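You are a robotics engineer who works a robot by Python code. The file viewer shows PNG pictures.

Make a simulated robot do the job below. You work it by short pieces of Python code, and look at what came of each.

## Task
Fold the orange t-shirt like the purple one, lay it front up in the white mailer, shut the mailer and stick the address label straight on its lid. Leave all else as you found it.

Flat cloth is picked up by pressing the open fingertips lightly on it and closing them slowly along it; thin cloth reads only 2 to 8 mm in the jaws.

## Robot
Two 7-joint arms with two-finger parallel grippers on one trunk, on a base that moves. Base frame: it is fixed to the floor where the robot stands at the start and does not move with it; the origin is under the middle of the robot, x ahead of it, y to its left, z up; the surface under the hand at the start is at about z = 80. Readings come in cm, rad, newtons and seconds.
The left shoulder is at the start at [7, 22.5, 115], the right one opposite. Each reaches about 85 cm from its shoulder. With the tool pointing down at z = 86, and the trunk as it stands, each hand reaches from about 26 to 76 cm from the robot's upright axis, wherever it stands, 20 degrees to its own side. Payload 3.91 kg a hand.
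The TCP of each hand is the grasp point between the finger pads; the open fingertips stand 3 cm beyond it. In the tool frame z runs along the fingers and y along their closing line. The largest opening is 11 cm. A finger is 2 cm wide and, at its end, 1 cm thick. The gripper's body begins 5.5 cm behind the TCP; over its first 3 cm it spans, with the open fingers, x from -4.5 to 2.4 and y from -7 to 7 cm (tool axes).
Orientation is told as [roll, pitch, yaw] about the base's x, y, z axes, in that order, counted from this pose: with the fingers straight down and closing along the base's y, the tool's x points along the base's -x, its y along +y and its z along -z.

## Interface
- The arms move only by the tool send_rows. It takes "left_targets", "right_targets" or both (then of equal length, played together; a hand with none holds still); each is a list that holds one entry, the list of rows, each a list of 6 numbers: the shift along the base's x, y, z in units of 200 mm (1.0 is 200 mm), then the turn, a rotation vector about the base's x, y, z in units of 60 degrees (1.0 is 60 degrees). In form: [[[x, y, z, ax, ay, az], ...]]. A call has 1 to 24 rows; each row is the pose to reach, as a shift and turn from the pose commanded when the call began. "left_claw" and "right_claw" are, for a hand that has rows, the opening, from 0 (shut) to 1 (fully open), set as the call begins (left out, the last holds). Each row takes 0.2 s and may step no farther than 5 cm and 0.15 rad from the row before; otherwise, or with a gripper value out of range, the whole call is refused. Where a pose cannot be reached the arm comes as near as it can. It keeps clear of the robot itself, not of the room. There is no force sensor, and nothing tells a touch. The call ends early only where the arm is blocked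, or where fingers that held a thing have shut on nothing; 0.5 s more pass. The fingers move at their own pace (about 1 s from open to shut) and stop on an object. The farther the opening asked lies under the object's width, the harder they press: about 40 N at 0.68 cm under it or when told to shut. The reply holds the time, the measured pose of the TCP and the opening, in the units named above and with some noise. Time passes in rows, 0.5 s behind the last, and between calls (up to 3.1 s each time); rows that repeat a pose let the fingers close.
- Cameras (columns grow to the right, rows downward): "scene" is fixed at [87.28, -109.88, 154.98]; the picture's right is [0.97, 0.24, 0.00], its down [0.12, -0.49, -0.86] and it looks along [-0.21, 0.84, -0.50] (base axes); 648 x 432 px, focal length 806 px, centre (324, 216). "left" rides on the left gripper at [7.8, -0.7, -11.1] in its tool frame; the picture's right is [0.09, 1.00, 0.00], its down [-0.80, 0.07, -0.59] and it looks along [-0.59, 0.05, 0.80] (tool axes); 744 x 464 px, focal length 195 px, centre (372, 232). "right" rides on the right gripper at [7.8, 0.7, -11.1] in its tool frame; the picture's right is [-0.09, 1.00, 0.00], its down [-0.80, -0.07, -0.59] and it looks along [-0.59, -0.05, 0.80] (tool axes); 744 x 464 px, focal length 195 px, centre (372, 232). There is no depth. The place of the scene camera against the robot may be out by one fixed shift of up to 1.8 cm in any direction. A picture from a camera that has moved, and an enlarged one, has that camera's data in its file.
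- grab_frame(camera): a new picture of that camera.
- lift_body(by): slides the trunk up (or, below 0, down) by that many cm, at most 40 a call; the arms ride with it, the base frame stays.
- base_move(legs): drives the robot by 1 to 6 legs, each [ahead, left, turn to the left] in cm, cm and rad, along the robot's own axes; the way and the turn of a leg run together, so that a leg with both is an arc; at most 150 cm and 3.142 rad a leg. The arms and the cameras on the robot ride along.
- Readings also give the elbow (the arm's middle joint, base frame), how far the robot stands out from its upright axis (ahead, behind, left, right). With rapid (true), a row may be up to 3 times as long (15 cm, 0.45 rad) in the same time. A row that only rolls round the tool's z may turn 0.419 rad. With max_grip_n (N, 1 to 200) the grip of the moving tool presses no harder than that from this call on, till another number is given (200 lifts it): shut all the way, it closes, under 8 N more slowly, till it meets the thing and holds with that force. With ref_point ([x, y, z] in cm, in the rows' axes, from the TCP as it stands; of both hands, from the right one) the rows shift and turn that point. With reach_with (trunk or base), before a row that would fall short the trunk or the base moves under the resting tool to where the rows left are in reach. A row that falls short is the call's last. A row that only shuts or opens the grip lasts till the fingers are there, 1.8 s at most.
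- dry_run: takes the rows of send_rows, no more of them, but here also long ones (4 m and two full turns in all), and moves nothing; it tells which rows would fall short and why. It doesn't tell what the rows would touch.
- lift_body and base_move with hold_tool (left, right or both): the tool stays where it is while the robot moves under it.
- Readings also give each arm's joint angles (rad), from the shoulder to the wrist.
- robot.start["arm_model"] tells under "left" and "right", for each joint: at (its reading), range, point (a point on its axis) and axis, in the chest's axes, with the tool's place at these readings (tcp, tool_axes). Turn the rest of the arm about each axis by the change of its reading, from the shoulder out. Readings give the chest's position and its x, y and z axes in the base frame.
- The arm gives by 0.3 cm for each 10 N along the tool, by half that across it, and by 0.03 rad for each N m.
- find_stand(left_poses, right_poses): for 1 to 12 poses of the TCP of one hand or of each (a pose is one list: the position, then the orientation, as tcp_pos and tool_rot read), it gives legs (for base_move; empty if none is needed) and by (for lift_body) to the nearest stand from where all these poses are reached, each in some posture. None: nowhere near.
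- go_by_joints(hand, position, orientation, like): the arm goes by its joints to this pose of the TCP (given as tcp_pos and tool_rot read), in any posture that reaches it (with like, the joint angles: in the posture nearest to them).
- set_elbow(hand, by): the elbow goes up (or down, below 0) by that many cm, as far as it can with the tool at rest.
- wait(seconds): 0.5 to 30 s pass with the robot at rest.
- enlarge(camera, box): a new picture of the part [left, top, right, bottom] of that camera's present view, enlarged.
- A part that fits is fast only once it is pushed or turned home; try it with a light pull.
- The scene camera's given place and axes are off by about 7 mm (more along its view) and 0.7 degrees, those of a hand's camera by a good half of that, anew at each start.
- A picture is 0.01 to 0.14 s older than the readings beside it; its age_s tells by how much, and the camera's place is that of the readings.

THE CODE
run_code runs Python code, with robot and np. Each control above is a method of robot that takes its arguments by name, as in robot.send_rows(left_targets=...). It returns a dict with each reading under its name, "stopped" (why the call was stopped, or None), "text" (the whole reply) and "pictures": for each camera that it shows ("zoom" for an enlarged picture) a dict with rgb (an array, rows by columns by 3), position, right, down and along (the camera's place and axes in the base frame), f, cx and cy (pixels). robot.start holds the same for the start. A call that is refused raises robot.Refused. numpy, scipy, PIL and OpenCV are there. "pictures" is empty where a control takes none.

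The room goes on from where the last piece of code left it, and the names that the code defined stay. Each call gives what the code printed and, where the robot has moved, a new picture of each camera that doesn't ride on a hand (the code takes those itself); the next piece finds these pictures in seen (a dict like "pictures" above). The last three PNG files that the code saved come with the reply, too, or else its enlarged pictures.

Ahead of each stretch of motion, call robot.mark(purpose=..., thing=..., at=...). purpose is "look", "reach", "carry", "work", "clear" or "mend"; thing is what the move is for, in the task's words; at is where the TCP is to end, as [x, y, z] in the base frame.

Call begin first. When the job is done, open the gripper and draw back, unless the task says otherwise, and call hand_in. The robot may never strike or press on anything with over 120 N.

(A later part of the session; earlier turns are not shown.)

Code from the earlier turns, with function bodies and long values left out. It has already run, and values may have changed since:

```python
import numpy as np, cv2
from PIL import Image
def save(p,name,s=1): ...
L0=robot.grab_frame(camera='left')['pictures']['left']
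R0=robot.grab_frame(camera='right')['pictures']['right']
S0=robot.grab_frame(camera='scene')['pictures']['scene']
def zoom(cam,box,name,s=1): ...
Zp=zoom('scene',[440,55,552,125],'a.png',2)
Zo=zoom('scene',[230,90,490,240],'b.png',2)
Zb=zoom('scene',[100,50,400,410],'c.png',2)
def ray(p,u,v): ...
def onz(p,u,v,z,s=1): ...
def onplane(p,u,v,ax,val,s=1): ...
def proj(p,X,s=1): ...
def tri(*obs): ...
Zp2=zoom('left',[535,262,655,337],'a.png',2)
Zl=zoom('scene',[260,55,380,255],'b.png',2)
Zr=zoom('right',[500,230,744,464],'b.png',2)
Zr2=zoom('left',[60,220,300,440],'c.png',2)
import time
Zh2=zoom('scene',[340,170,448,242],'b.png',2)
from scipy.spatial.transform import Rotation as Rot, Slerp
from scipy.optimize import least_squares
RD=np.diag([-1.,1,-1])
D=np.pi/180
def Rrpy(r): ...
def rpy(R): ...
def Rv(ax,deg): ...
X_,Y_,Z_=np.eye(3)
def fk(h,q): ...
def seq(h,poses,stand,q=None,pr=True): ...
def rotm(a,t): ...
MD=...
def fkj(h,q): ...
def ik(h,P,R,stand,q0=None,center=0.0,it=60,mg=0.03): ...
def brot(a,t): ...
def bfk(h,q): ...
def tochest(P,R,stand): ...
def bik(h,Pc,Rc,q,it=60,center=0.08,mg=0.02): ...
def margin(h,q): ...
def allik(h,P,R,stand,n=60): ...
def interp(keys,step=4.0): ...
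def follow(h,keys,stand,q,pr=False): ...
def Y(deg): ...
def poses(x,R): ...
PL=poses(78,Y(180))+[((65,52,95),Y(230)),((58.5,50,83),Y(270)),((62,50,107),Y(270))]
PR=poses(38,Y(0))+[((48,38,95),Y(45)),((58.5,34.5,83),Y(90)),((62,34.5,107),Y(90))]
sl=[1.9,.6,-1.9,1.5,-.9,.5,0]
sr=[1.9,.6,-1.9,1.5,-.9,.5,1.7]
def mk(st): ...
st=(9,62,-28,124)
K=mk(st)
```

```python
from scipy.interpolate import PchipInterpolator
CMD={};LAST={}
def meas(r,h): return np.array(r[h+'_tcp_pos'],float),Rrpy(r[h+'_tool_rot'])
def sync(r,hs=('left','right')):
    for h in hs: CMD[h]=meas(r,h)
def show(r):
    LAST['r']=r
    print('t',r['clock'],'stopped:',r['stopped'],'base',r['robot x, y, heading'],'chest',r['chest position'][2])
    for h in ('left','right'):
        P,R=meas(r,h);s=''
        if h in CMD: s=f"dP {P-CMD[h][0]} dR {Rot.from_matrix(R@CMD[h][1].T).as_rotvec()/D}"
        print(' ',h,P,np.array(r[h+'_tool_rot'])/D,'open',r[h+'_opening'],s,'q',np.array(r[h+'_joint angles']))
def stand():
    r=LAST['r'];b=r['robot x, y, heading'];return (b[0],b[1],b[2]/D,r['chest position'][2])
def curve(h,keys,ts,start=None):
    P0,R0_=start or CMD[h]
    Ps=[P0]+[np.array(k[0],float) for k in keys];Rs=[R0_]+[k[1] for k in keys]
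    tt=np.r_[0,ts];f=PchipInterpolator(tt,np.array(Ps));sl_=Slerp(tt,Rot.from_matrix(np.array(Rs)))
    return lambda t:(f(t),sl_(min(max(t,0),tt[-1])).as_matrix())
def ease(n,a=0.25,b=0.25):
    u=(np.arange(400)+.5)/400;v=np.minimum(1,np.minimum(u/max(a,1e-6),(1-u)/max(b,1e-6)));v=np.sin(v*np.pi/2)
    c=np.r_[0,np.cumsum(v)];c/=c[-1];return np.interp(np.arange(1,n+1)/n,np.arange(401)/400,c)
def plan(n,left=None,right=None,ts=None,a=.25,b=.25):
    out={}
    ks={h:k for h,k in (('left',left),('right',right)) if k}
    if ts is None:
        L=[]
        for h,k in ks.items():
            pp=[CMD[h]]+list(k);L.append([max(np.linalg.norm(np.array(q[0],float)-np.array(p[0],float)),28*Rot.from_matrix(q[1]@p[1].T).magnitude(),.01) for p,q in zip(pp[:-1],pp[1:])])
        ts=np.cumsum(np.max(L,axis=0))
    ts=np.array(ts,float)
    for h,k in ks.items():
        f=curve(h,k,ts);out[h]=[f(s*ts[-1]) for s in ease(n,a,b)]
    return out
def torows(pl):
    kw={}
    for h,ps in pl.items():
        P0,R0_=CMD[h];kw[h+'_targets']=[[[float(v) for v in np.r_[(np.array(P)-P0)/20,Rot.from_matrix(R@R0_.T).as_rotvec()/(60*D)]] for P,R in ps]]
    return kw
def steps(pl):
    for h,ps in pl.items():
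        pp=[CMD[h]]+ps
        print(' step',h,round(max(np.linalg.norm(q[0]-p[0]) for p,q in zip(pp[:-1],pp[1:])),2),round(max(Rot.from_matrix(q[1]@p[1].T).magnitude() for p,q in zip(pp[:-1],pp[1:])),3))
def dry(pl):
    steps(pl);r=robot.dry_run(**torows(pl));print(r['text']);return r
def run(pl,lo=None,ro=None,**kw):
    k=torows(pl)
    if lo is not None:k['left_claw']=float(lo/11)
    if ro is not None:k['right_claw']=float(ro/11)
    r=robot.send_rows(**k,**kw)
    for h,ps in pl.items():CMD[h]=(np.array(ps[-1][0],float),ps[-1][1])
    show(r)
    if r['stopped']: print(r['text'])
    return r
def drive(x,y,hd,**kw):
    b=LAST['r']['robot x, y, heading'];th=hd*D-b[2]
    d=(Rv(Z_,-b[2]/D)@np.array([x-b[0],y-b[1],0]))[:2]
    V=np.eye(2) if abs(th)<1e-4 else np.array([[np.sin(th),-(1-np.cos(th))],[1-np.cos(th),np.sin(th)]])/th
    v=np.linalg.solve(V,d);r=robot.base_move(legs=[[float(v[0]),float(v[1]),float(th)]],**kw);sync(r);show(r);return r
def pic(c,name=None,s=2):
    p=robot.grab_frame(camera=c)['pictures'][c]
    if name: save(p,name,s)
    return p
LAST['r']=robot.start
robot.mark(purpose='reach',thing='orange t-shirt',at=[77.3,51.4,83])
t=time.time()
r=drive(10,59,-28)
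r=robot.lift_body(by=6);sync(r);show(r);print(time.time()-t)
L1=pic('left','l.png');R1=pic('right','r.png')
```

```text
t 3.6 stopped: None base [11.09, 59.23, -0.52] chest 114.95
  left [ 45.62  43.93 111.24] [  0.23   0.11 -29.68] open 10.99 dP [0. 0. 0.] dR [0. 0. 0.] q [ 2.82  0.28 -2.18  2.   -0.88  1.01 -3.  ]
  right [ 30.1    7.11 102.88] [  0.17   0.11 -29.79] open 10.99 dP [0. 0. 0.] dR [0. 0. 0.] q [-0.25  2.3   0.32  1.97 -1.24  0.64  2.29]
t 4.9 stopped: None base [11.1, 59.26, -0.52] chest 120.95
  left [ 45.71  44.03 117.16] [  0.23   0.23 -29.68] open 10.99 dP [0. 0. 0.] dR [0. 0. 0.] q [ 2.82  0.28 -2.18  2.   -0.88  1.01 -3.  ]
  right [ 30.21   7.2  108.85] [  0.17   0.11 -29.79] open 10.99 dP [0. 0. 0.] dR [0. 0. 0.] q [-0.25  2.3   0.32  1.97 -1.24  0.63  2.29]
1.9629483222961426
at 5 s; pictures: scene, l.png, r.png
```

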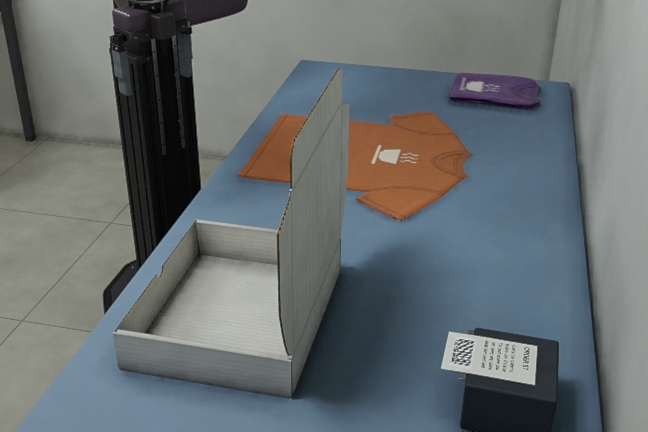

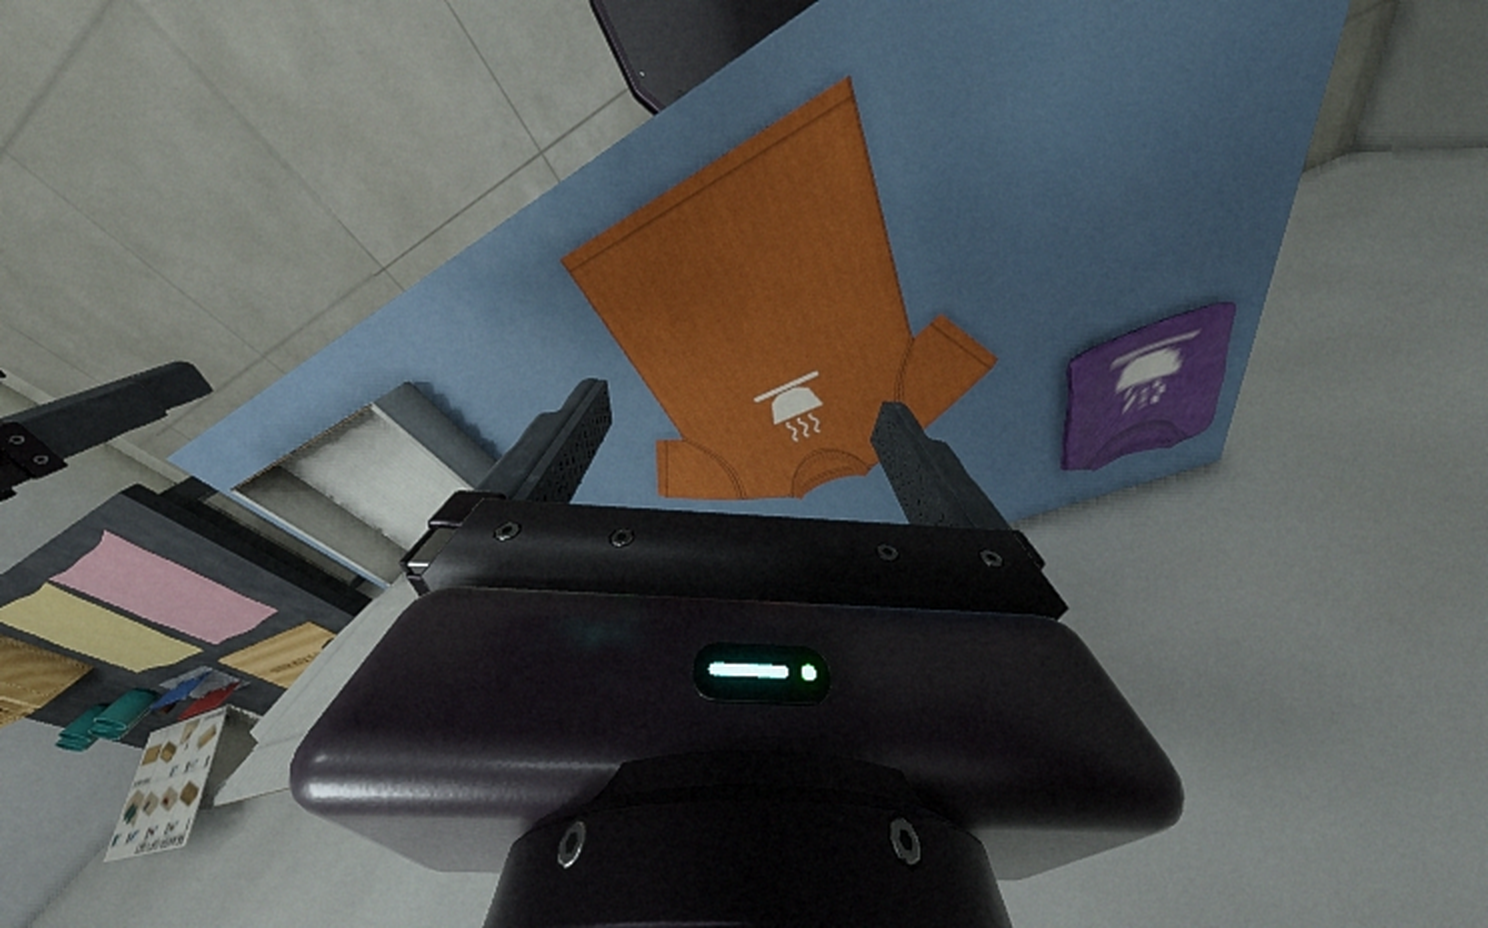

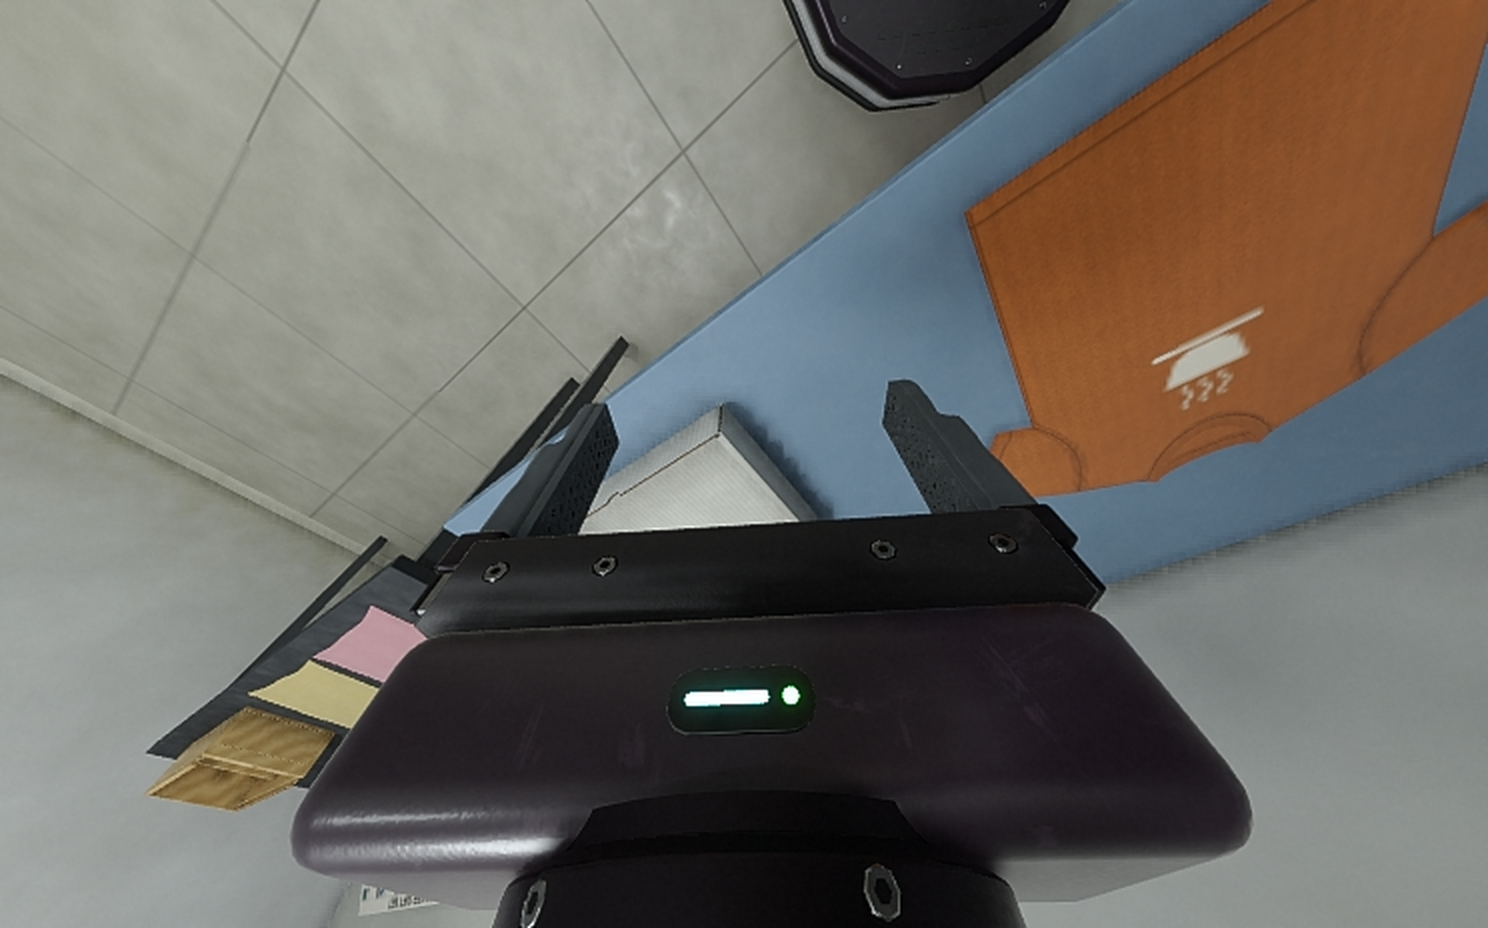

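```python
def topview(p,x0,x1,y0,y1,z,name=None,k=None,grid=5):
    # picture up = +x, picture left = +y
    k=k or min(1400/(y1-y0),1000/(x1-x0))
    xs=x1-(np.arange(int((x1-x0)*k))+.5)/k;ys=y1-(np.arange(int((y1-y0)*k))+.5)/k
    G=np.stack([xs[:,None]+0*ys,ys+0*xs[:,None],np.full((len(xs),len(ys)),z)],-1)-np.array(p['position'])
    d=G@np.array(p['along']);u=p['cx']+p['f']*(G@np.array(p['right']))/d-.5;v=p['cy']+p['f']*(G@np.array(p['down']))/d-.5
    u[d<=0]=-9
    im=cv2.remap(np.asarray(p['rgb']).astype(np.uint8),u.astype(np.float32),v.astype(np.float32),cv2.INTER_CUBIC)
    ov=im.copy()
    if grid:
        for x in np.arange(np.ceil(x0/grid)*grid,x1,grid):
            r_=int((x1-x)*k);cv2.line(ov,(0,r_),(ov.shape[1],r_),(255,255,255),1);cv2.putText(im,f'{x:g}',(2,r_-2),0,.5,(255,255,0),1);cv2.putText(ov,f'{x:g}',(2,r_-2),0,.5,(255,255,0),1)
        for y in np.arange(np.ceil(y0/grid)*grid,y1,grid):
            c_=int((y1-y)*k);cv2.line(ov,(c_,0),(c_,ov.shape[0]),(255,255,255),1);cv2.putText(im,f'{y:g}',(c_+2,14),0,.5,(255,255,0),1);cv2.putText(ov,f'{y:g}',(c_+2,14),0,.5,(255,255,0),1)
        im=cv2.addWeighted(im,.7,ov,.3,0)
    if name: Image.fromarray(im).save(name)
    return im
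ZP1=zoom('left',[515,135,635,245],'a.png',2)
ZO1=robot.enlarge(camera='left',box=[270,30,510,260])['pictures']['zoom']
topview(ZO1,30,86,10,75,80.4,'b.png')
topview(ZP1,68,100,70,102,81.5,'c.png',grid=2)
print('P neckR',tri((Zp2,260,662,2),(L1,1095,470,2)))
print('hemR',tri((L0,955,287,2),(L1,561,260,2),(R1,965,212,2)))
print('hemL',tri((L0,1266,308,2),(L1,850,75,2)))
print('cuffLlo',tri((L0,1144,491,2),(L1,941,315,2)))
print('cuffRlo',tri((L0,863,477,2),(L1,657,441,2),(R0,1316,442,2)))
```

```text
P neckR (array([93.96, 81.28, 80.48]), [0.05, 0.05])
hemR (array([36.63, 25.86, 80.08]), [0.26, 0.09, 0.21])
hemL (array([35.62, 58.99, 79.9 ]), [0.11, 0.11])
cuffLlo (array([60.16, 63.2 , 80.23]), [0.16, 0.16])
cuffRlo (array([61.47, 22.85, 80.16]), [0.38, 0.1, 0.37])
at 5 s; pictures: a.png, b.png, c.png
```

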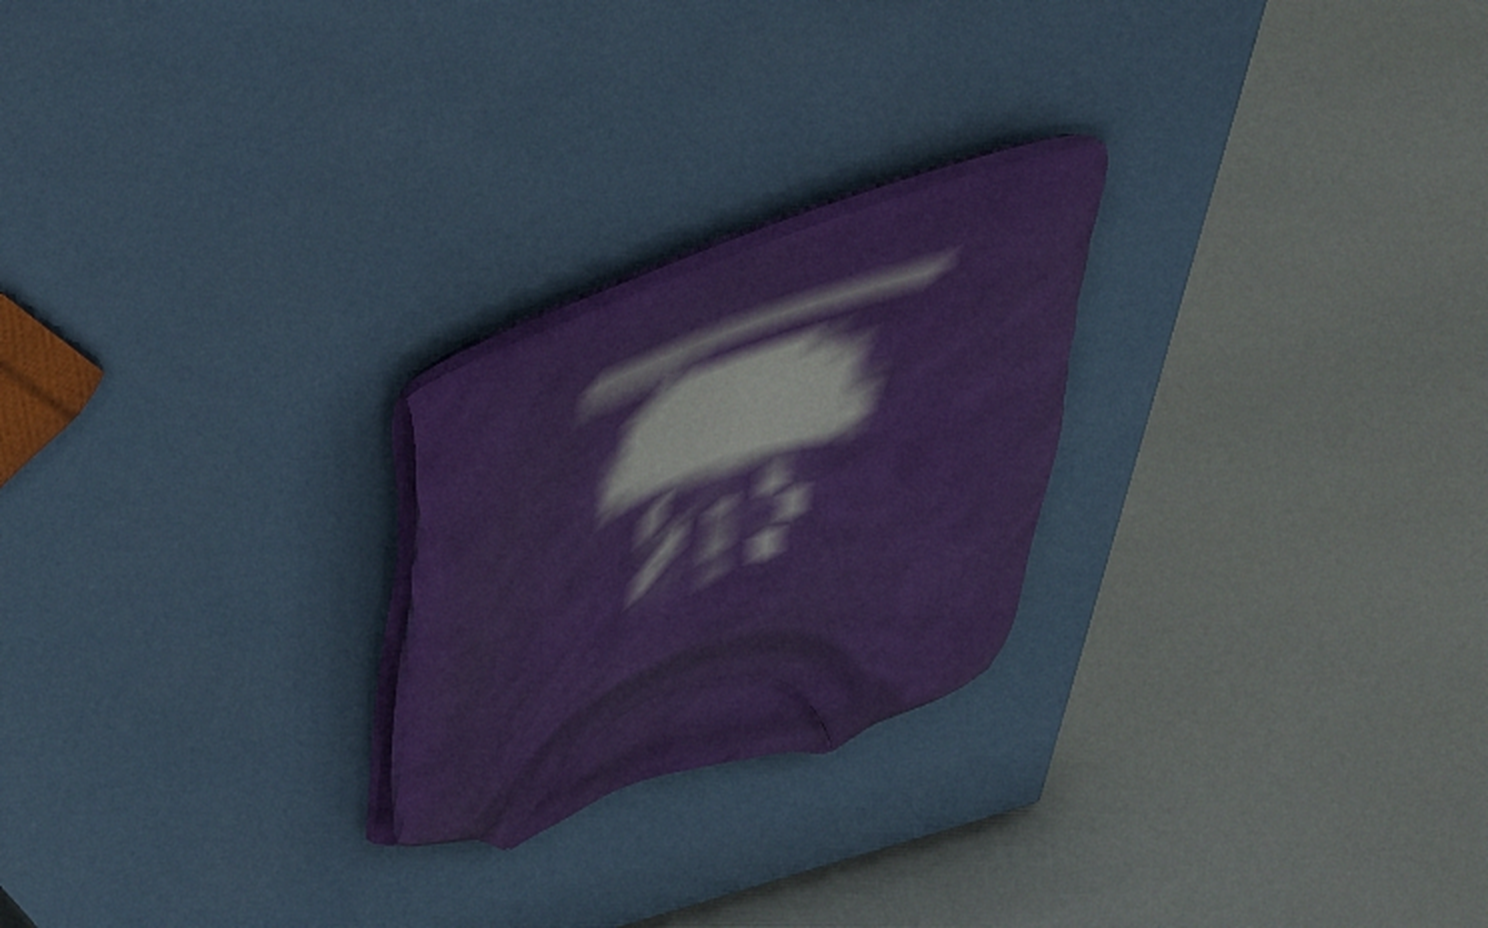

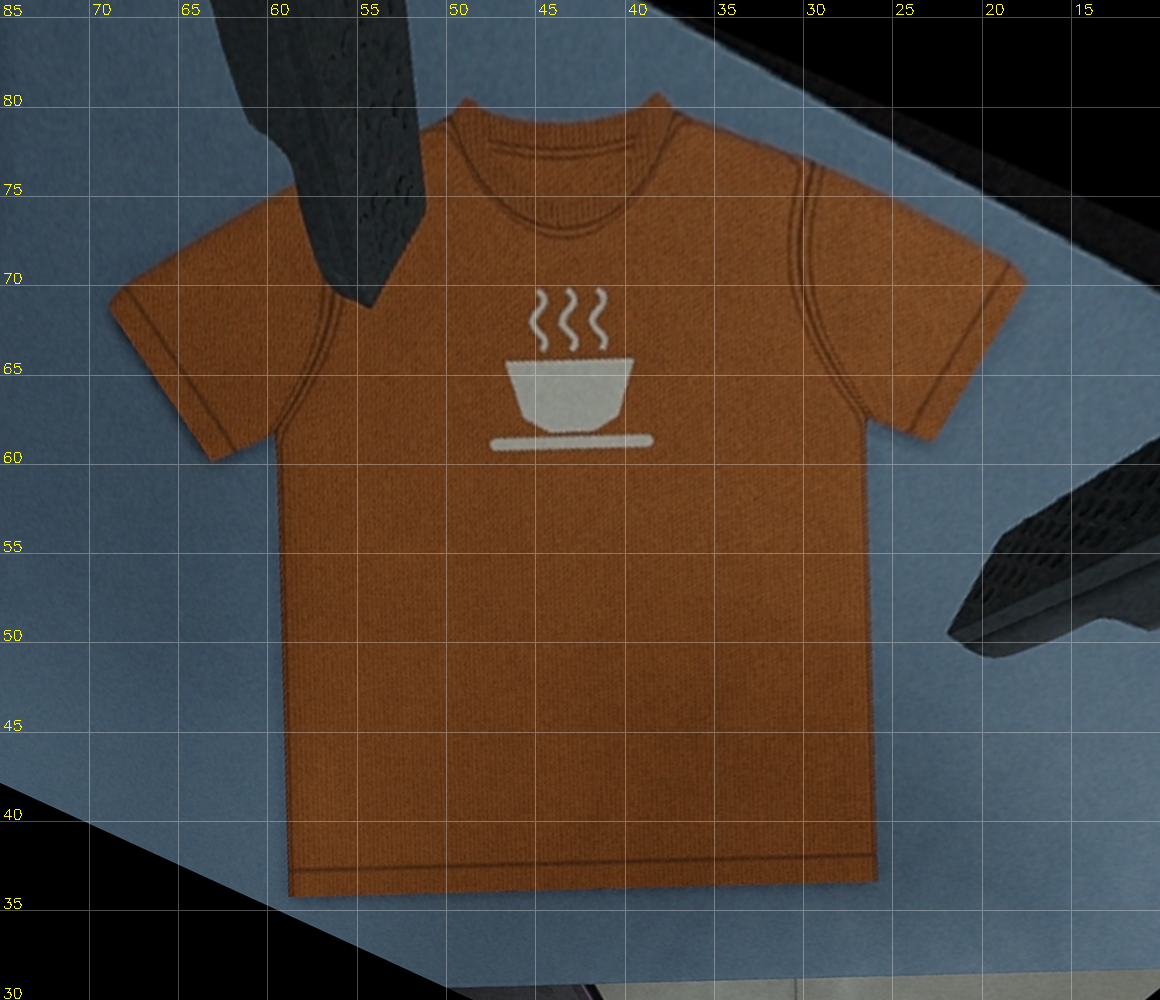

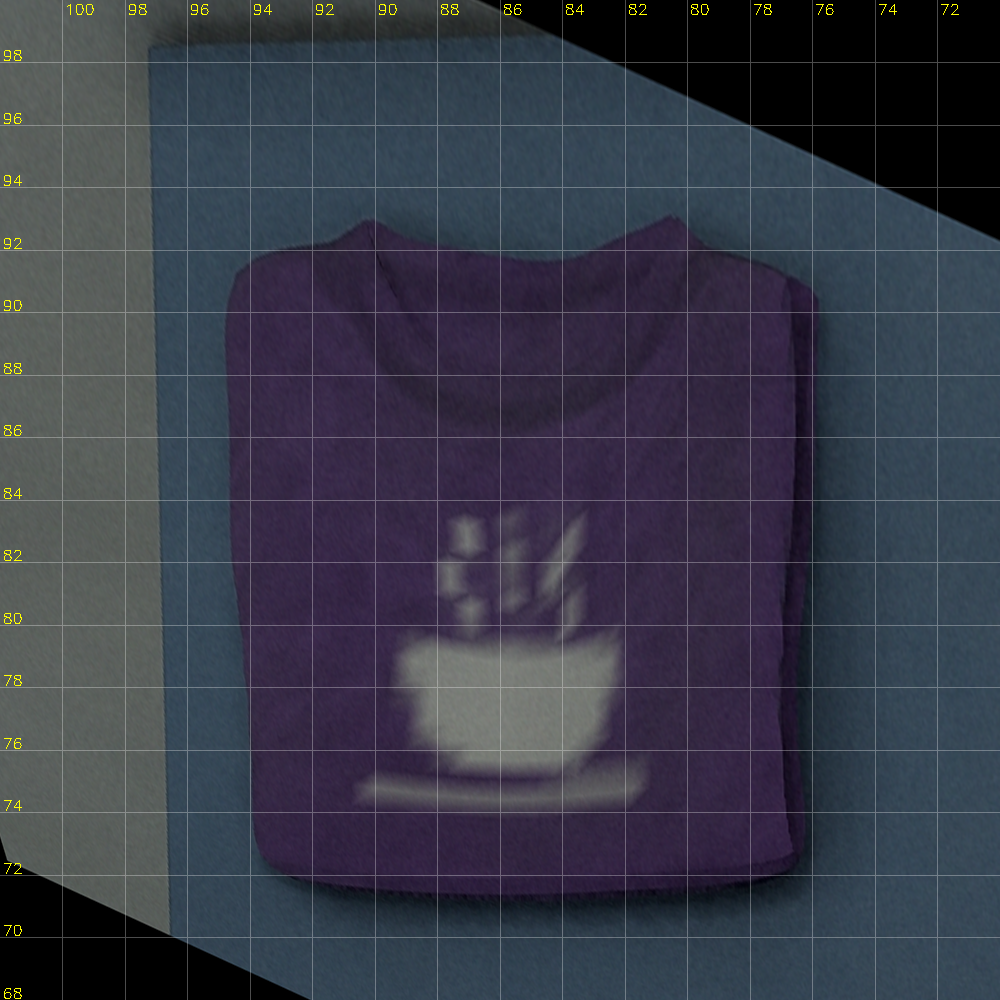

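```python
st=stand();print(st)
def jpath(h,q1,n=8):
    q0=np.array(LAST['r'][h+'_joint angles']);_,_,C,c=tochest((0,0,0),RD,stand())
    P,R,pts,_=bfk(h,np.linspace(q0,q1,n+1))
    for i in range(n+1):print('  ',(C@P[i]+c).round(0),(C@R[i][:,2]).round(2),'elb',(C@pts[i,3]+c).round(0))
def solve(h,P,R,seed,st=None):
    Pc,Rc,C,c=tochest(P,R,st or stand());q,e,pts=bik(h,Pc[None],Rc[None],np.array(seed,float)[None],it=80);print(h,q[0],e,(C@pts[0,3]+c).round(0));return q[0]
ql=solve('left',(76.4,52.6,92),Y(181.5),sl);jpath('left',ql)
qr=solve('right',(37.4,51.5,92),Y(1.5),sr);jpath('right',qr)
qr2=solve('right',(37.4,51.5,92),Y(181.5),sl);jpath('right',qr2)
for yy in (1.5,181.5):
    print(robot.dry_run(**torows({'right':[(np.array([37.4,51.5,83.]),Y(yy))]}))['text'])
```

```text
(11.1, 59.26, -29.79380534680281, 120.95)
left [ 1.83  0.5  -2.2   1.15 -1.19  0.41 -0.37] [0.] [ 58.  74. 127.]
   [ 46.  45. 117.] [ 0. -0. -1.] elb [ 41.  76. 148.]
   [ 49.  43. 117.] [-0.03 -0.08 -1.  ] elb [ 44.  75. 147.]
   [ 53.  41. 116.] [-0.04 -0.14 -0.99] elb [ 47.  75. 145.]
   [ 58.  40. 114.] [-0.05 -0.18 -0.98] elb [ 50.  74. 142.]
   [ 62.  40. 111.] [-0.04 -0.2  -0.98] elb [ 52.  73. 140.]
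   [ 66.  42. 107.] [-0.03 -0.19 -0.98] elb [ 54.  73. 137.]
   [ 71.  44. 102.] [-0.01 -0.15 -0.99] elb [ 56.  73. 133.]
   [74. 48. 97.] [-0.   -0.09 -1.  ] elb [ 57.  73. 130.]
   [76. 53. 92.] [ 0.  0. -1.] elb [ 58.  74. 127.]
right [ 1.59  0.01 -1.68  1.99 -1.45 -0.01  2.98] [0.68] [ 33.  23. 122.]
   [ 30.   8. 109.] [ 0.01 -0.   -1.  ] elb [  1.  14. 140.]
   [ 26.   6. 106.] [ 0.15  0.12 -0.98] elb [ -5.  12. 134.]
   [ 27.   8. 101.] [ 0.27  0.28 -0.92] elb [ -8.  10. 126.]
   [31. 14. 96.] [ 0.31  0.45 -0.84] elb [ -5.   9. 118.]
   [37. 24. 95.] [ 0.27  0.59 -0.76] elb [  1.   8. 112.]
   [41. 34. 95.] [ 0.14  0.65 -0.75] elb [ 10.   9. 109.]
   [41. 44. 96.] [-0.01  0.58 -0.82] elb [ 19.  12. 111.]
   [39. 50. 95.] [-0.08  0.36 -0.93] elb [ 28.  16. 115.]
   [38. 51. 92.] [-0.01  0.01 -1.  ] elb [ 33.  23. 122.]
right [ 1.99 -0.1  -1.93  2.06 -1.02  0.19  0.02] [0.] [ 32.  27. 133.]
   [ 30.   8. 109.] [ 0.01 -0.   -1.  ] elb [  1.  14. 140.]
   [ 28.   6. 107.] [ 0.22  0.15 -0.97] elb [ -6.  12. 134.]
   [ 30.   9. 102.] [ 0.39  0.33 -0.86] elb [ -8.  10. 125.]
   [ 36.  17. 100.] [ 0.45  0.53 -0.72] elb [ -4.   8. 117.]
   [ 43.  28. 101.] [ 0.39  0.69 -0.61] elb [  4.   8. 113.]
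   [ 45.  41. 103.] [ 0.22  0.76 -0.61] elb [ 14.   8. 113.]
   [ 43.  51. 103.] [ 0.03  0.68 -0.74] elb [ 23.  12. 118.]
   [39. 56. 98.] [-0.06  0.41 -0.91] elb [ 30.  18. 125.]
   [37. 52. 92.] [-0. -0. -1.] elb [ 32.  27. 133.]
right hand would fall short: row 1 (row 1: joint 1, 2 at its end (1 is at the shoulder); short by 21.4 cm and 0.209 rad; another posture of the arm reaches the last pose; with reach_with the robot looks for a place from which the rows are in reach)
right hand would fall short: row 1 (row 1: joint 7 at its end (1 is at the shoulder); short by 42.7 cm and 2.147 rad; another posture of the arm reaches the last pose; with reach_with the robot looks for a place from which the rows are in reach)
at 5 s; pictures: scene
```

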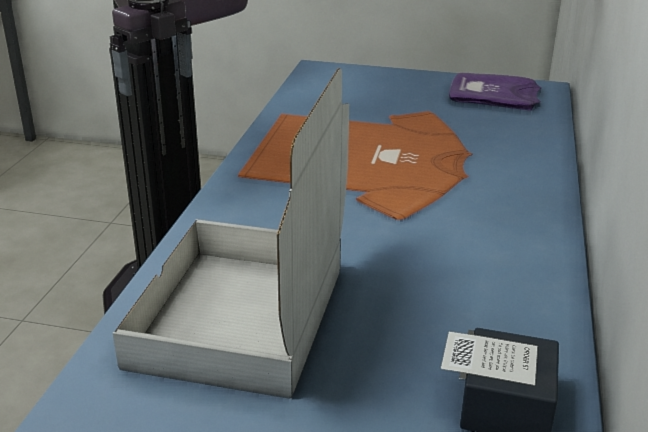

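```python
def goj(h,P,R,like):
    r=robot.go_by_joints(hand=h,position=[float(v) for v in P],orientation=[float(v) for v in rpy(R)],like=[float(v) for v in like]);CMD[h]=(np.array(P,float),R);show(r);return r
robot.mark(purpose='reach',thing='orange t-shirt, shoulder',at=[76.4,52.6,83])
goj('left',(76.4,52.6,92),Y(181.5),ql)
robot.mark(purpose='reach',thing='orange t-shirt, hem',at=[37.4,51.5,83])
goj('right',(37.4,51.5,92),Y(181.5),qr2)
L2=pic('left','l.png');R2=pic('right','r.png')
```

```text
t 9.2 stopped: None base [11.1, 59.25, -0.52] chest 120.95
  left [76.41 52.6  92.05] [   0.      0.   -178.48] open 10.99 dP [0.01 0.   0.05] dR [0.   0.   0.02] q [ 1.81  0.55 -2.14  1.18 -1.24  0.35 -0.39]
  right [ 30.22   7.3  108.96] [  0.11   0.   -29.79] open 10.99 dP [0.01 0.1  0.11] dR [-0.11 -0.07  0.  ] q [-0.24  2.3   0.32  1.97 -1.24  0.63  2.29]
t 15.1 stopped: None base [11.1, 59.25, -0.52] chest 120.95
  left [76.46 52.68 91.95] [   0.      0.   -178.48] open 10.99 dP [ 0.06  0.08 -0.05] dR [0.   0.   0.02] q [ 1.81  0.55 -2.14  1.18 -1.24  0.35 -0.39]
  right [37.43 51.53 92.  ] [   0.11   -0.11 -178.42] open 10.99 dP [0.03 0.03 0.  ] dR [-0.12  0.11  0.08] q [ 1.97 -0.11 -1.9   2.06 -1.07  0.18  0.02]
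at 15 s; pictures: scene, l.png, r.png
```

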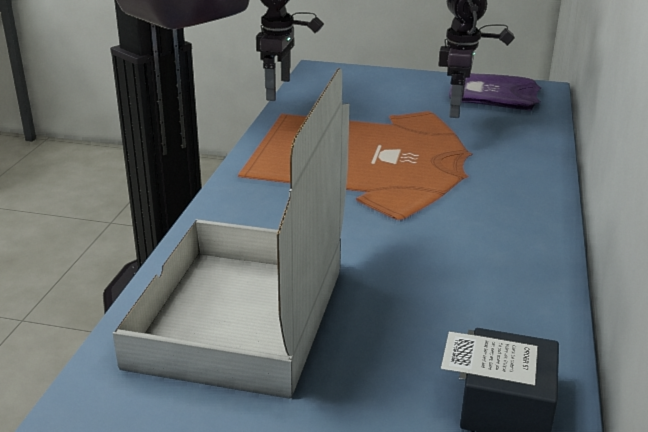

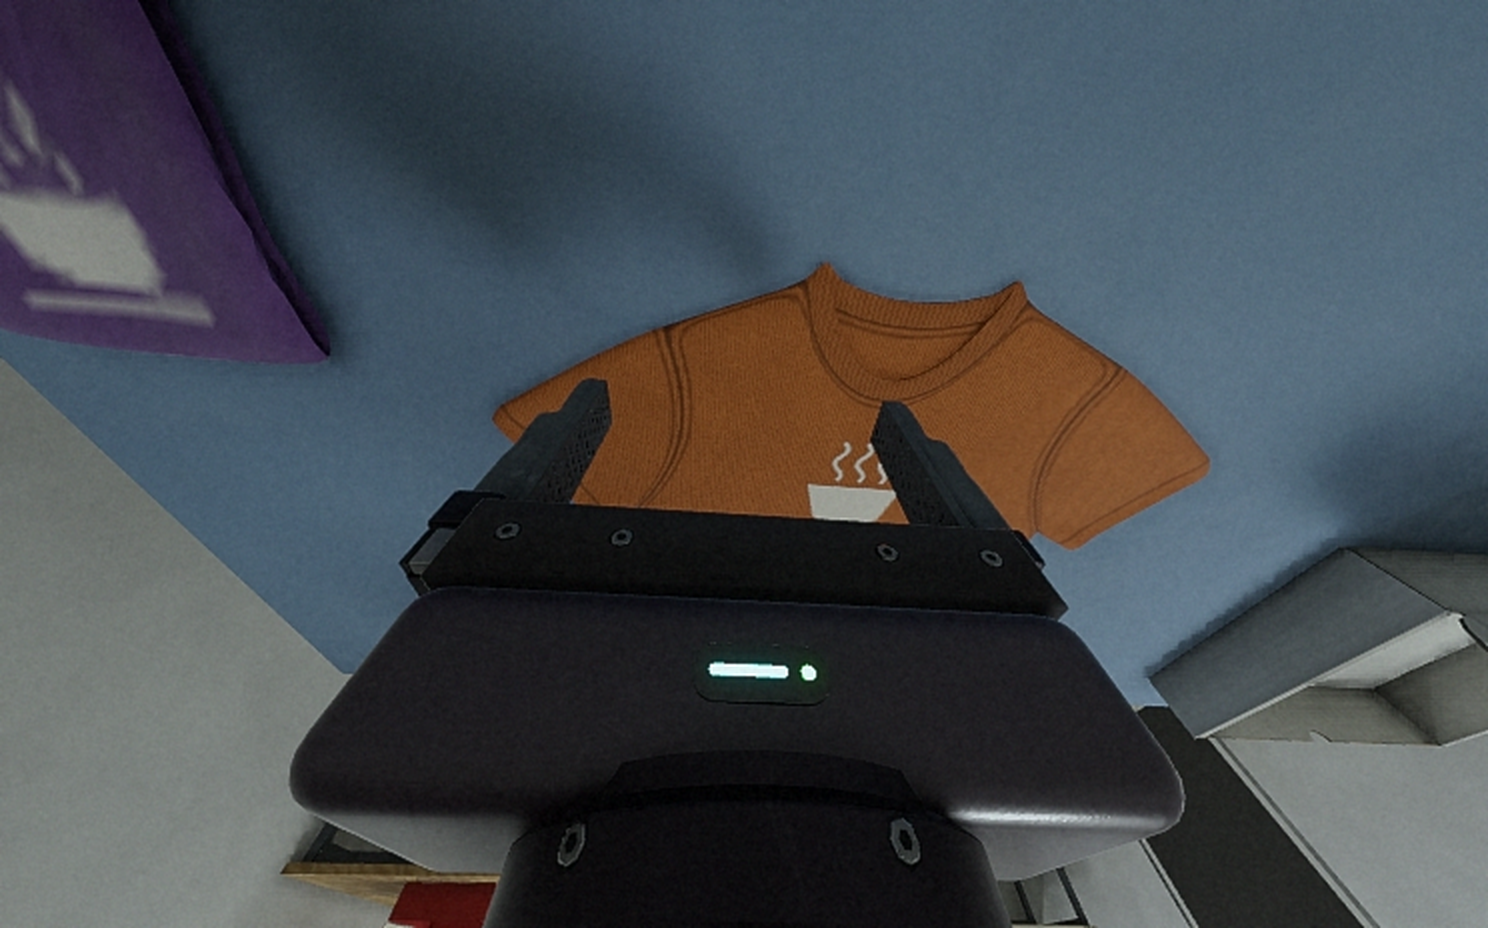

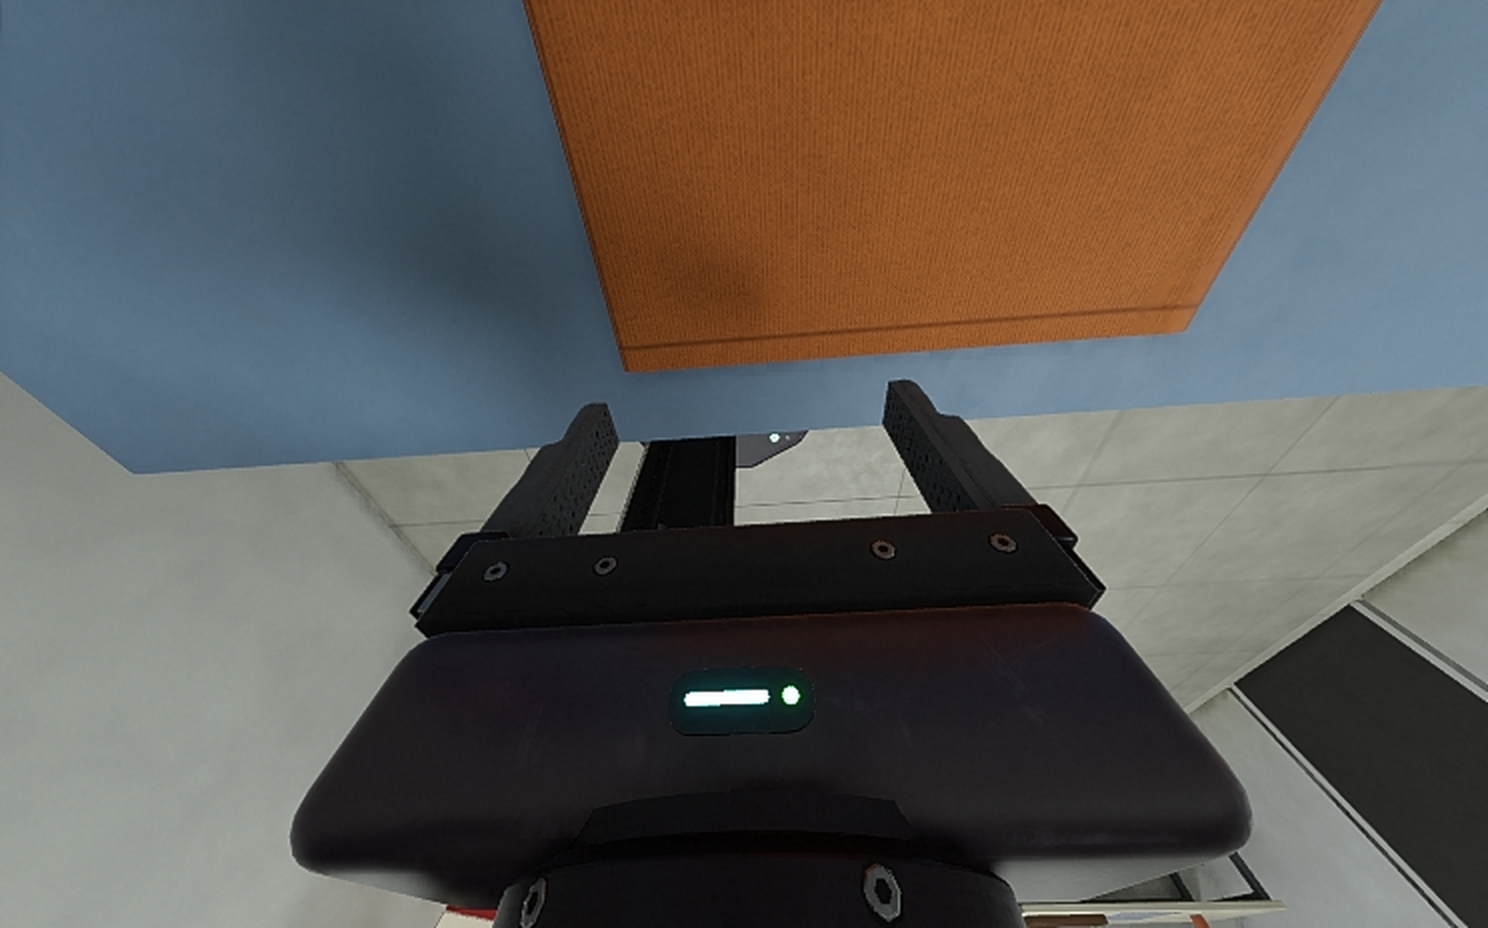

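```python
OBS={
'hemS':[('left',L0,955,287),('left',L1,561,260),('right',R1,965,212),('right',R2,1187,331),('scene',Zo,40,488)],
'hemN':[('left',L0,1266,308),('left',L1,850,75),('right',R2,626,373)],
'neckS':[('left',L1,795,497),('right',R1,1155,482),('left',L2,1020,281),('scene',Zo,1191,493),('right',Zr,1153,194)],
'neckN':[('left',L1,868,476),('right',R1,1264,443),('left',L2,826,262),('scene',Zo,1211,378),('right',Zr,1333,183)],
'cuffShi':[('left',L1,661,496),('left',L2,1210,466),('right',Zr,929,101),('scene',Zh2,692,598)],
'cuffSlo':[('left',L0,863,477),('left',L1,657,441),('right',R0,1316,442),('left',L2,1077,548),('scene',Zh2,186,344)],
'cuffNhi':[('left',Zp2,441,71),('left',ZP1,103,372),('left',L2,492,419)],
'cuffNlo':[('left',L0,1144,491),('left',L1,941,315),('scene',Zo,795,187)],
'tSW':[('left',L0,161,162),('right',R0,565,162),('left',L1,168,459)],
'tNW':[('right',R2,133,473),('left',L2,342,672),('scene',Zl,568,20)],
'tNE':[('scene',S0,1140,166),('left',Zp2,617,772),('left',ZP1,1040,802)],
'boxFL':[('left',L0,675,295),('right',R0,1286,225),('scene',Zl,113,712),('left',L1,372,405),('right',R1,719,436),('left',L2,1196,738)],
'boxFR':[('left',L0,313,287),('scene',Zb,275,679),('left',L1,232,491)],
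'pNeckS':[('left',Zp2,260,662),('scene',Zp,1168,572),('left',ZP1,508,849)],
'pNeckN':[('left',Zp2,563,677),('scene',Zp,1175,405),('left',ZP1,831,751)],
'lidL':[('right',Zr,1417,799),('scene',Zl,745,208)],
'lidR':[('left',Zr2,476,578),('scene',Zl,520,583)],
}
CAL={c:np.zeros(6) for c in ('left','right','scene')}
def corr(c,p,x=None):
    x=CAL[c] if x is None else x
    A=np.array([p['right'],p['down'],p['along']]).T;A2=A@Rot.from_rotvec(x[3:]*D).as_matrix()
    q=dict(p);q['position']=np.array(p['position'])+A@x[:3];q['right'],q['down'],q['along']=A2.T;return q
def bundle():
    names=list(OBS);X0=[tri(*[(p,u,v,2) for c,p,u,v in OBS[n]])[0] for n in names]
    cams=['left','right','scene']
    def f(x):
        res=[];cal={c:x[6*i:6*i+6] for i,c in enumerate(cams)}
        for j,n in enumerate(names):
            X=x[18+3*j:21+3*j]
            for c,p,u,v in OBS[n]:
                o,d=ray(corr(c,p,cal[c]),u/2,v/2);w=X-o;dist=w@d
                sig=np.hypot(.1,dist*max(.7/p['f'],.0007 if c=='scene' else .002));res+=list((w-d*dist)/sig)
        for c in cams: res+=list(cal[c]/(np.array([1,1,1.5,.6,.6,.6]) if c=='scene' else np.array([.3,.3,.3,.35,.35,.35])))
        return np.array(res)
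    s=least_squares(f,np.r_[np.zeros(18),np.ravel(X0)],loss='soft_l1')
    for i,c in enumerate(cams):CAL[c]=s.x[6*i:6*i+6];print(c,CAL[c])
    print('rms',np.sqrt(np.mean(s.fun**2)))
    return {n:s.x[18+3*j:21+3*j] for j,n in enumerate(names)}
PT=bundle()
for n in PT:print(n,PT[n])
topview(corr('left',L2),62,86,14,72,80.5,'a.png',grid=2)
```

```text
left [-0.09  0.26 -0.17  0.05 -0.17  0.38]
right [-0.12 -0.12  0.22  0.18  0.31 -0.15]
scene [-0.09  0.03  1.7   0.12  0.09 -0.67]
rms 0.6974196806804149
hemS [36.61 25.83 80.31]
hemN [35.93 58.9  80.27]
neckS [81.   37.82 80.04]
neckN [80.9  48.81 80.19]
cuffShi [70.41 17.22 80.28]
cuffSlo [61.22 22.45 80.59]
cuffNhi [69.17 68.88 80.47]
cuffNlo [60.5  62.97 80.69]
tSW [ 32.53 -46.75  79.86]
tNW [30.03 97.39 79.88]
tNE [101.62  99.05  79.78]
boxFL [39.36 -2.06 86.59]
boxFR [ 40.05 -32.67  86.54]
pNeckS [94.4  80.65 80.9 ]
pNeckN [94.41 90.7  80.88]
lidL [ 63.76  -2.95 110.21]
lidR [ 63.99 -30.83 110.49]
at 15 s; pictures: a.png
```

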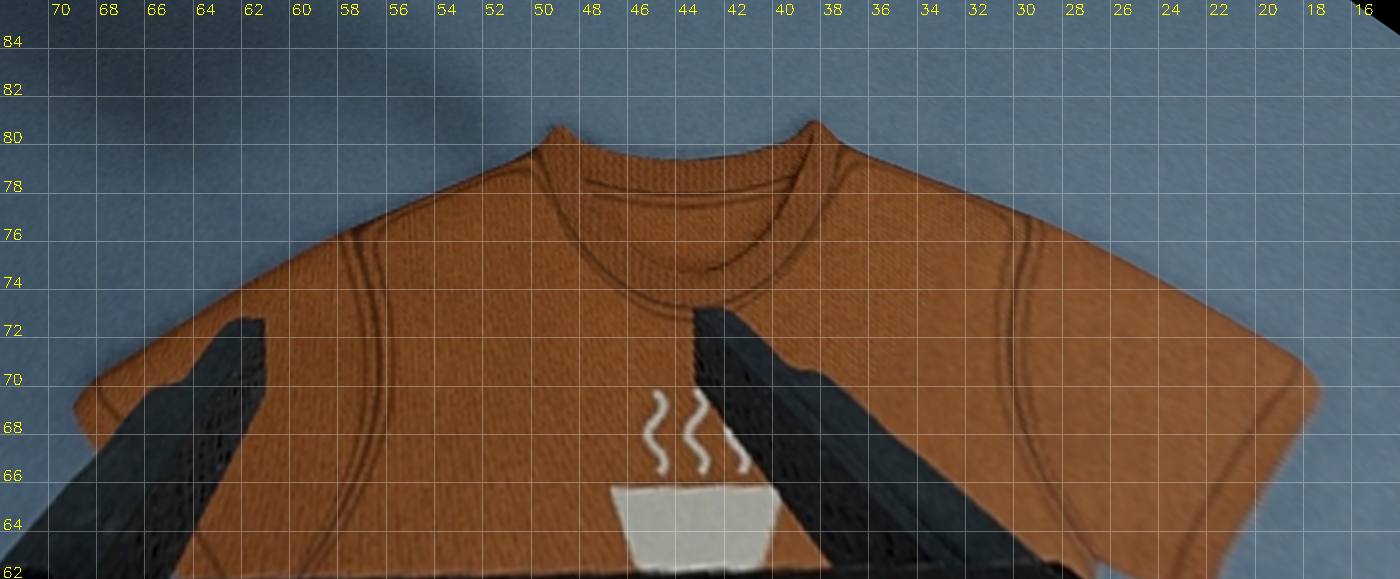

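```python
ST=stand();CS=Rv(Z_,ST[2]);cS=np.array([ST[0],ST[1],0.])
def W(a,l,z=0): return cS+CS@np.array([a,l,z],float)
def Winv(P): return CS.T@(np.array(P,float)-cS)
def tip2tcp(T,R): return (np.array(T,float)-3*R[:,2],R)
def barpose(b):
    # b: cx,cy,tip z,psi,lean,span
    C=Rv(Z_,b[3]);R=C@Rv(X_,-b[4])@Y(180);c=np.array(b[:3],float)
    return {'left':tip2tcp(c+C[:,0]*b[5]/2,R),'right':tip2tcp(c-C[:,0]*b[5]/2,R)}
def barplan(n,keys,ts=None,a=.25,b=.25,fn=None):
    K=np.array(keys,float);fn=fn or barpose
    if ts is None: ts=np.r_[0,np.cumsum(np.linalg.norm(np.diff(K,axis=0)*np.array([1,1,1,.35,.3,.5])[:K.shape[1]],axis=1))]
    f=PchipInterpolator(ts,K);ps=[fn(f(s*ts[-1])) for s in ease(n,a,b)]
    return {h:[p[h] for p in ps] for h in ps[0]}
def cat(*pls): return {h:sum([p[h] for p in pls],[]) for h in pls[0]}
PSI=90+ST[2]
b0=[56.8,52.05,80.05,1.5,0,38.8]
b1=[56.8,51.5,86,1.5,0,38.8]
bm=[*W(50,10)[:2],103,32,14,38.9]
b2=[*W(74.5,6)[:2],115,PSI,40,38.9]
b3=[*W(39.3,6)[:2],81,PSI,30,38.9]
print(bm,b2,b3)
pl=cat(barplan(2,[[56.8,52.05,89,1.5,0,38.8],b0]),barplan(10,[b0,b1,bm,[*W(63,6)[:2],114,PSI,32,38.9],b2],a=0,b=0),barplan(6,[b2,b3],a=0,b=0))
r=dry(pl)
for h in pl: follow(h,pl[h],ST,LAST['r'][h+'_joint angles'],True)
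```

```text
[np.float64(59.459760362319855), np.float64(43.08418490458966), 103, 32, 14, 38.9] [np.float64(78.73380971304732), np.float64(27.43934480870751), 115, 60.20619465319719, 40, 38.9] [np.float64(48.18657458839405), np.float64(44.929525660807045), 81, 60.20619465319719, 30, 38.9]
 step left 8.07 0.21
 step right 8.07 0.21
every row is in reach
left [76.2 52.6 87.5] [0.] [ 1.71  0.5  -2.15  1.1  -1.16  0.33 -0.39] [ 58.  73. 124.]
left [76.2 52.6 83. ] [0.] [ 1.61  0.47 -2.15  1.03 -1.1   0.31 -0.4 ] [ 58.  72. 121.]
left [76.2 52.  89.1] [0.] [ 1.73  0.49 -2.13  1.1  -1.2   0.34 -0.39] [ 58.  73. 124.]
left [76.4 52.  94.3] [0.] [ 1.84  0.53 -2.13  1.16 -1.25  0.39 -0.32] [ 58.  74. 127.]
left [76.5 52.9 99.1] [0.] [ 1.95  0.62 -2.12  1.27 -1.26  0.4  -0.15] [ 57.  78. 129.]
left [ 76.   53.8 103.4] [0.] [ 2.06  0.74 -2.1   1.41 -1.25  0.38  0.07] [ 56.  81. 131.]
left [ 75.4  54.  107.3] [0.] [ 2.15  0.81 -2.06  1.52 -1.26  0.33  0.28] [ 55.  84. 132.]
left [ 74.8  54.  111.2] [0.] [ 2.25  0.85 -2.06  1.62 -1.26  0.27  0.52] [ 54.  86. 133.]
left [ 74.9  53.1 114.6] [0.] [ 2.31  0.84 -2.04  1.66 -1.27  0.19  0.73] [ 53.  86. 135.]
left [ 76.8  51.  116.5] [0.] [ 2.31  0.78 -2.04  1.61 -1.23  0.12  0.82] [ 53.  84. 136.]
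left [ 81.1  48.2 117.1] [0.] [ 2.25  0.68 -2.06  1.44 -1.13  0.1   0.77] [ 54.  81. 136.]
left [ 86.7  45.3 117.3] [0.] [ 2.15  0.56 -2.05  1.18 -1.03  0.11  0.67] [ 55.  77. 135.]
left [ 81.7  48.2 111.7] [0.] [ 2.13  0.76 -2.02  1.52 -1.04 -0.05  0.77] [ 55.  82. 132.]
left [ 76.7  51.  106.1] [0.] [ 2.08  0.91 -2.01  1.78 -1.05 -0.19  0.84] [ 55.  86. 130.]
left [ 71.6  53.9 100.5] [0.] [ 1.99  1.05 -2.02  2.   -1.04 -0.33  0.88] [ 54.  89. 127.]
left [66.6 56.8 94.8] [0.] [ 1.86  1.16 -2.03  2.16 -0.99 -0.48  0.88] [ 53.  92. 124.]
left [61.6 59.7 89.2] [0.] [ 1.67  1.27 -2.04  2.27 -0.87 -0.65  0.79] [ 52.  95. 121.]
left [56.5 62.6 83.6] [0.] [ 1.42  1.37 -2.07  2.32 -0.6  -0.8   0.56] [ 49.  97. 119.]
right [37.4 51.5 87.5] [0.] [ 1.83 -0.12 -1.99  1.99 -1.06  0.06 -0.04] [ 34.  27. 128.]
right [37.4 51.5 83. ] [0.] [ 1.72 -0.15 -2.08  1.92 -1.02 -0.03 -0.09] [ 35.  27. 124.]
right [37.4 51.  89.1] [0.] [ 1.84 -0.08 -1.95  2.02 -1.1   0.08 -0.05] [ 33.  26. 128.]
right [37.7 48.2 94.3] [0.] [ 2.01  0.01 -1.89  2.1  -1.11  0.22 -0.12] [ 31.  24. 133.]
right [38.9 42.9 99.1] [0.] [ 2.2   0.14 -1.92  2.15 -1.11  0.35 -0.37] [ 26.  22. 138.]
right [ 41.   36.9 103.4] [0.] [ 2.37  0.25 -2.01  2.15 -1.12  0.41 -0.72] [ 22.  21. 142.]
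right [ 43.6  31.6 107.3] [0.] [ 2.48  0.32 -2.1   2.1  -1.13  0.41 -1.05] [ 18.  20. 143.]
right [ 47.7  26.1 111.2] [0.] [ 2.52  0.39 -2.17  1.97 -1.13  0.37 -1.42] [ 16.  19. 144.]
right [ 52.9  21.  114.6] [0.] [ 2.48  0.43 -2.2   1.78 -1.11  0.3  -1.78] [ 16.  18. 142.]
right [ 57.5  17.2 116.5] [0.] [ 2.41  0.43 -2.19  1.61 -1.06  0.25 -1.98] [ 17.  17. 141.]
right [ 61.8  14.4 117.1] [0.] [ 2.32  0.39 -2.17  1.43 -1.03  0.19 -2.08] [ 20.  17. 140.]
right [ 67.4  11.5 117.3] [0.] [ 2.19  0.28 -2.16  1.15 -0.98  0.17 -2.2 ] [ 24.  18. 137.]
right [ 62.4  14.4 111.7] [0.] [ 2.17  0.45 -2.09  1.49 -1.02 -0.02 -2.09] [ 21.  15. 136.]
right [ 57.3  17.3 106.1] [0.] [ 2.12  0.56 -2.07  1.75 -1.04 -0.17 -1.97] [ 19.  13. 134.]
right [ 52.3  20.2 100.5] [0.] [ 2.05  0.63 -2.08  1.96 -1.05 -0.31 -1.87] [ 18.  11. 132.]
right [47.3 23.  94.8] [0.] [ 1.94  0.66 -2.11  2.11 -1.06 -0.47 -1.77] [ 18.  10. 129.]
right [42.2 25.9 89.2] [0.] [ 1.79  0.66 -2.14  2.21 -1.06 -0.66 -1.69] [ 19.   9. 125.]
right [37.2 28.8 83.6] [0.] [ 1.58  0.65 -2.17  2.25 -1.03 -0.87 -1.66] [ 19.   9. 120.]
at 15 s; pictures: scene
```

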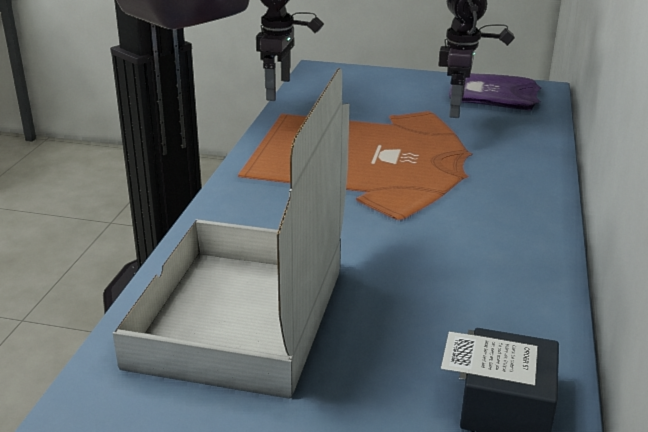

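```python
robot.mark(purpose='reach',thing='orange t-shirt',at=[76.2,52.6,83])
g=barpose([56.8,52.05,80.0,1.5,0,38.8])
t=time.time()
r=run(plan(8,left=[g['left']],right=[g['right']],a=.25,b=.6),lo=5,ro=5);print(time.time()-t)
L3=zoom('left',[280,130,464,280],'l.png',1.5);R3=zoom('right',[280,130,464,280],'r.png',1.5)
```

```text
t 16.9 stopped: None base [11.1, 59.25, -0.52] chest 121.01
  left [76.25 52.65 83.21] [   0.11   -0.23 -178.48] open 5.0 dP [0.06 0.09 0.21] dR [-0.12  0.23  0.02] q [ 1.65  0.5  -2.19  1.09 -1.07  0.32 -0.38]
  right [37.36 51.61 83.26] [   0.11    0.11 -178.42] open 5.0 dP [-0.05  0.07  0.26] dR [-0.11 -0.12  0.08] q [ 1.8  -0.21 -2.11  1.94 -0.95  0.   -0.03]
1.9016258716583252
at 17 s; pictures: scene, l.png, r.png
```

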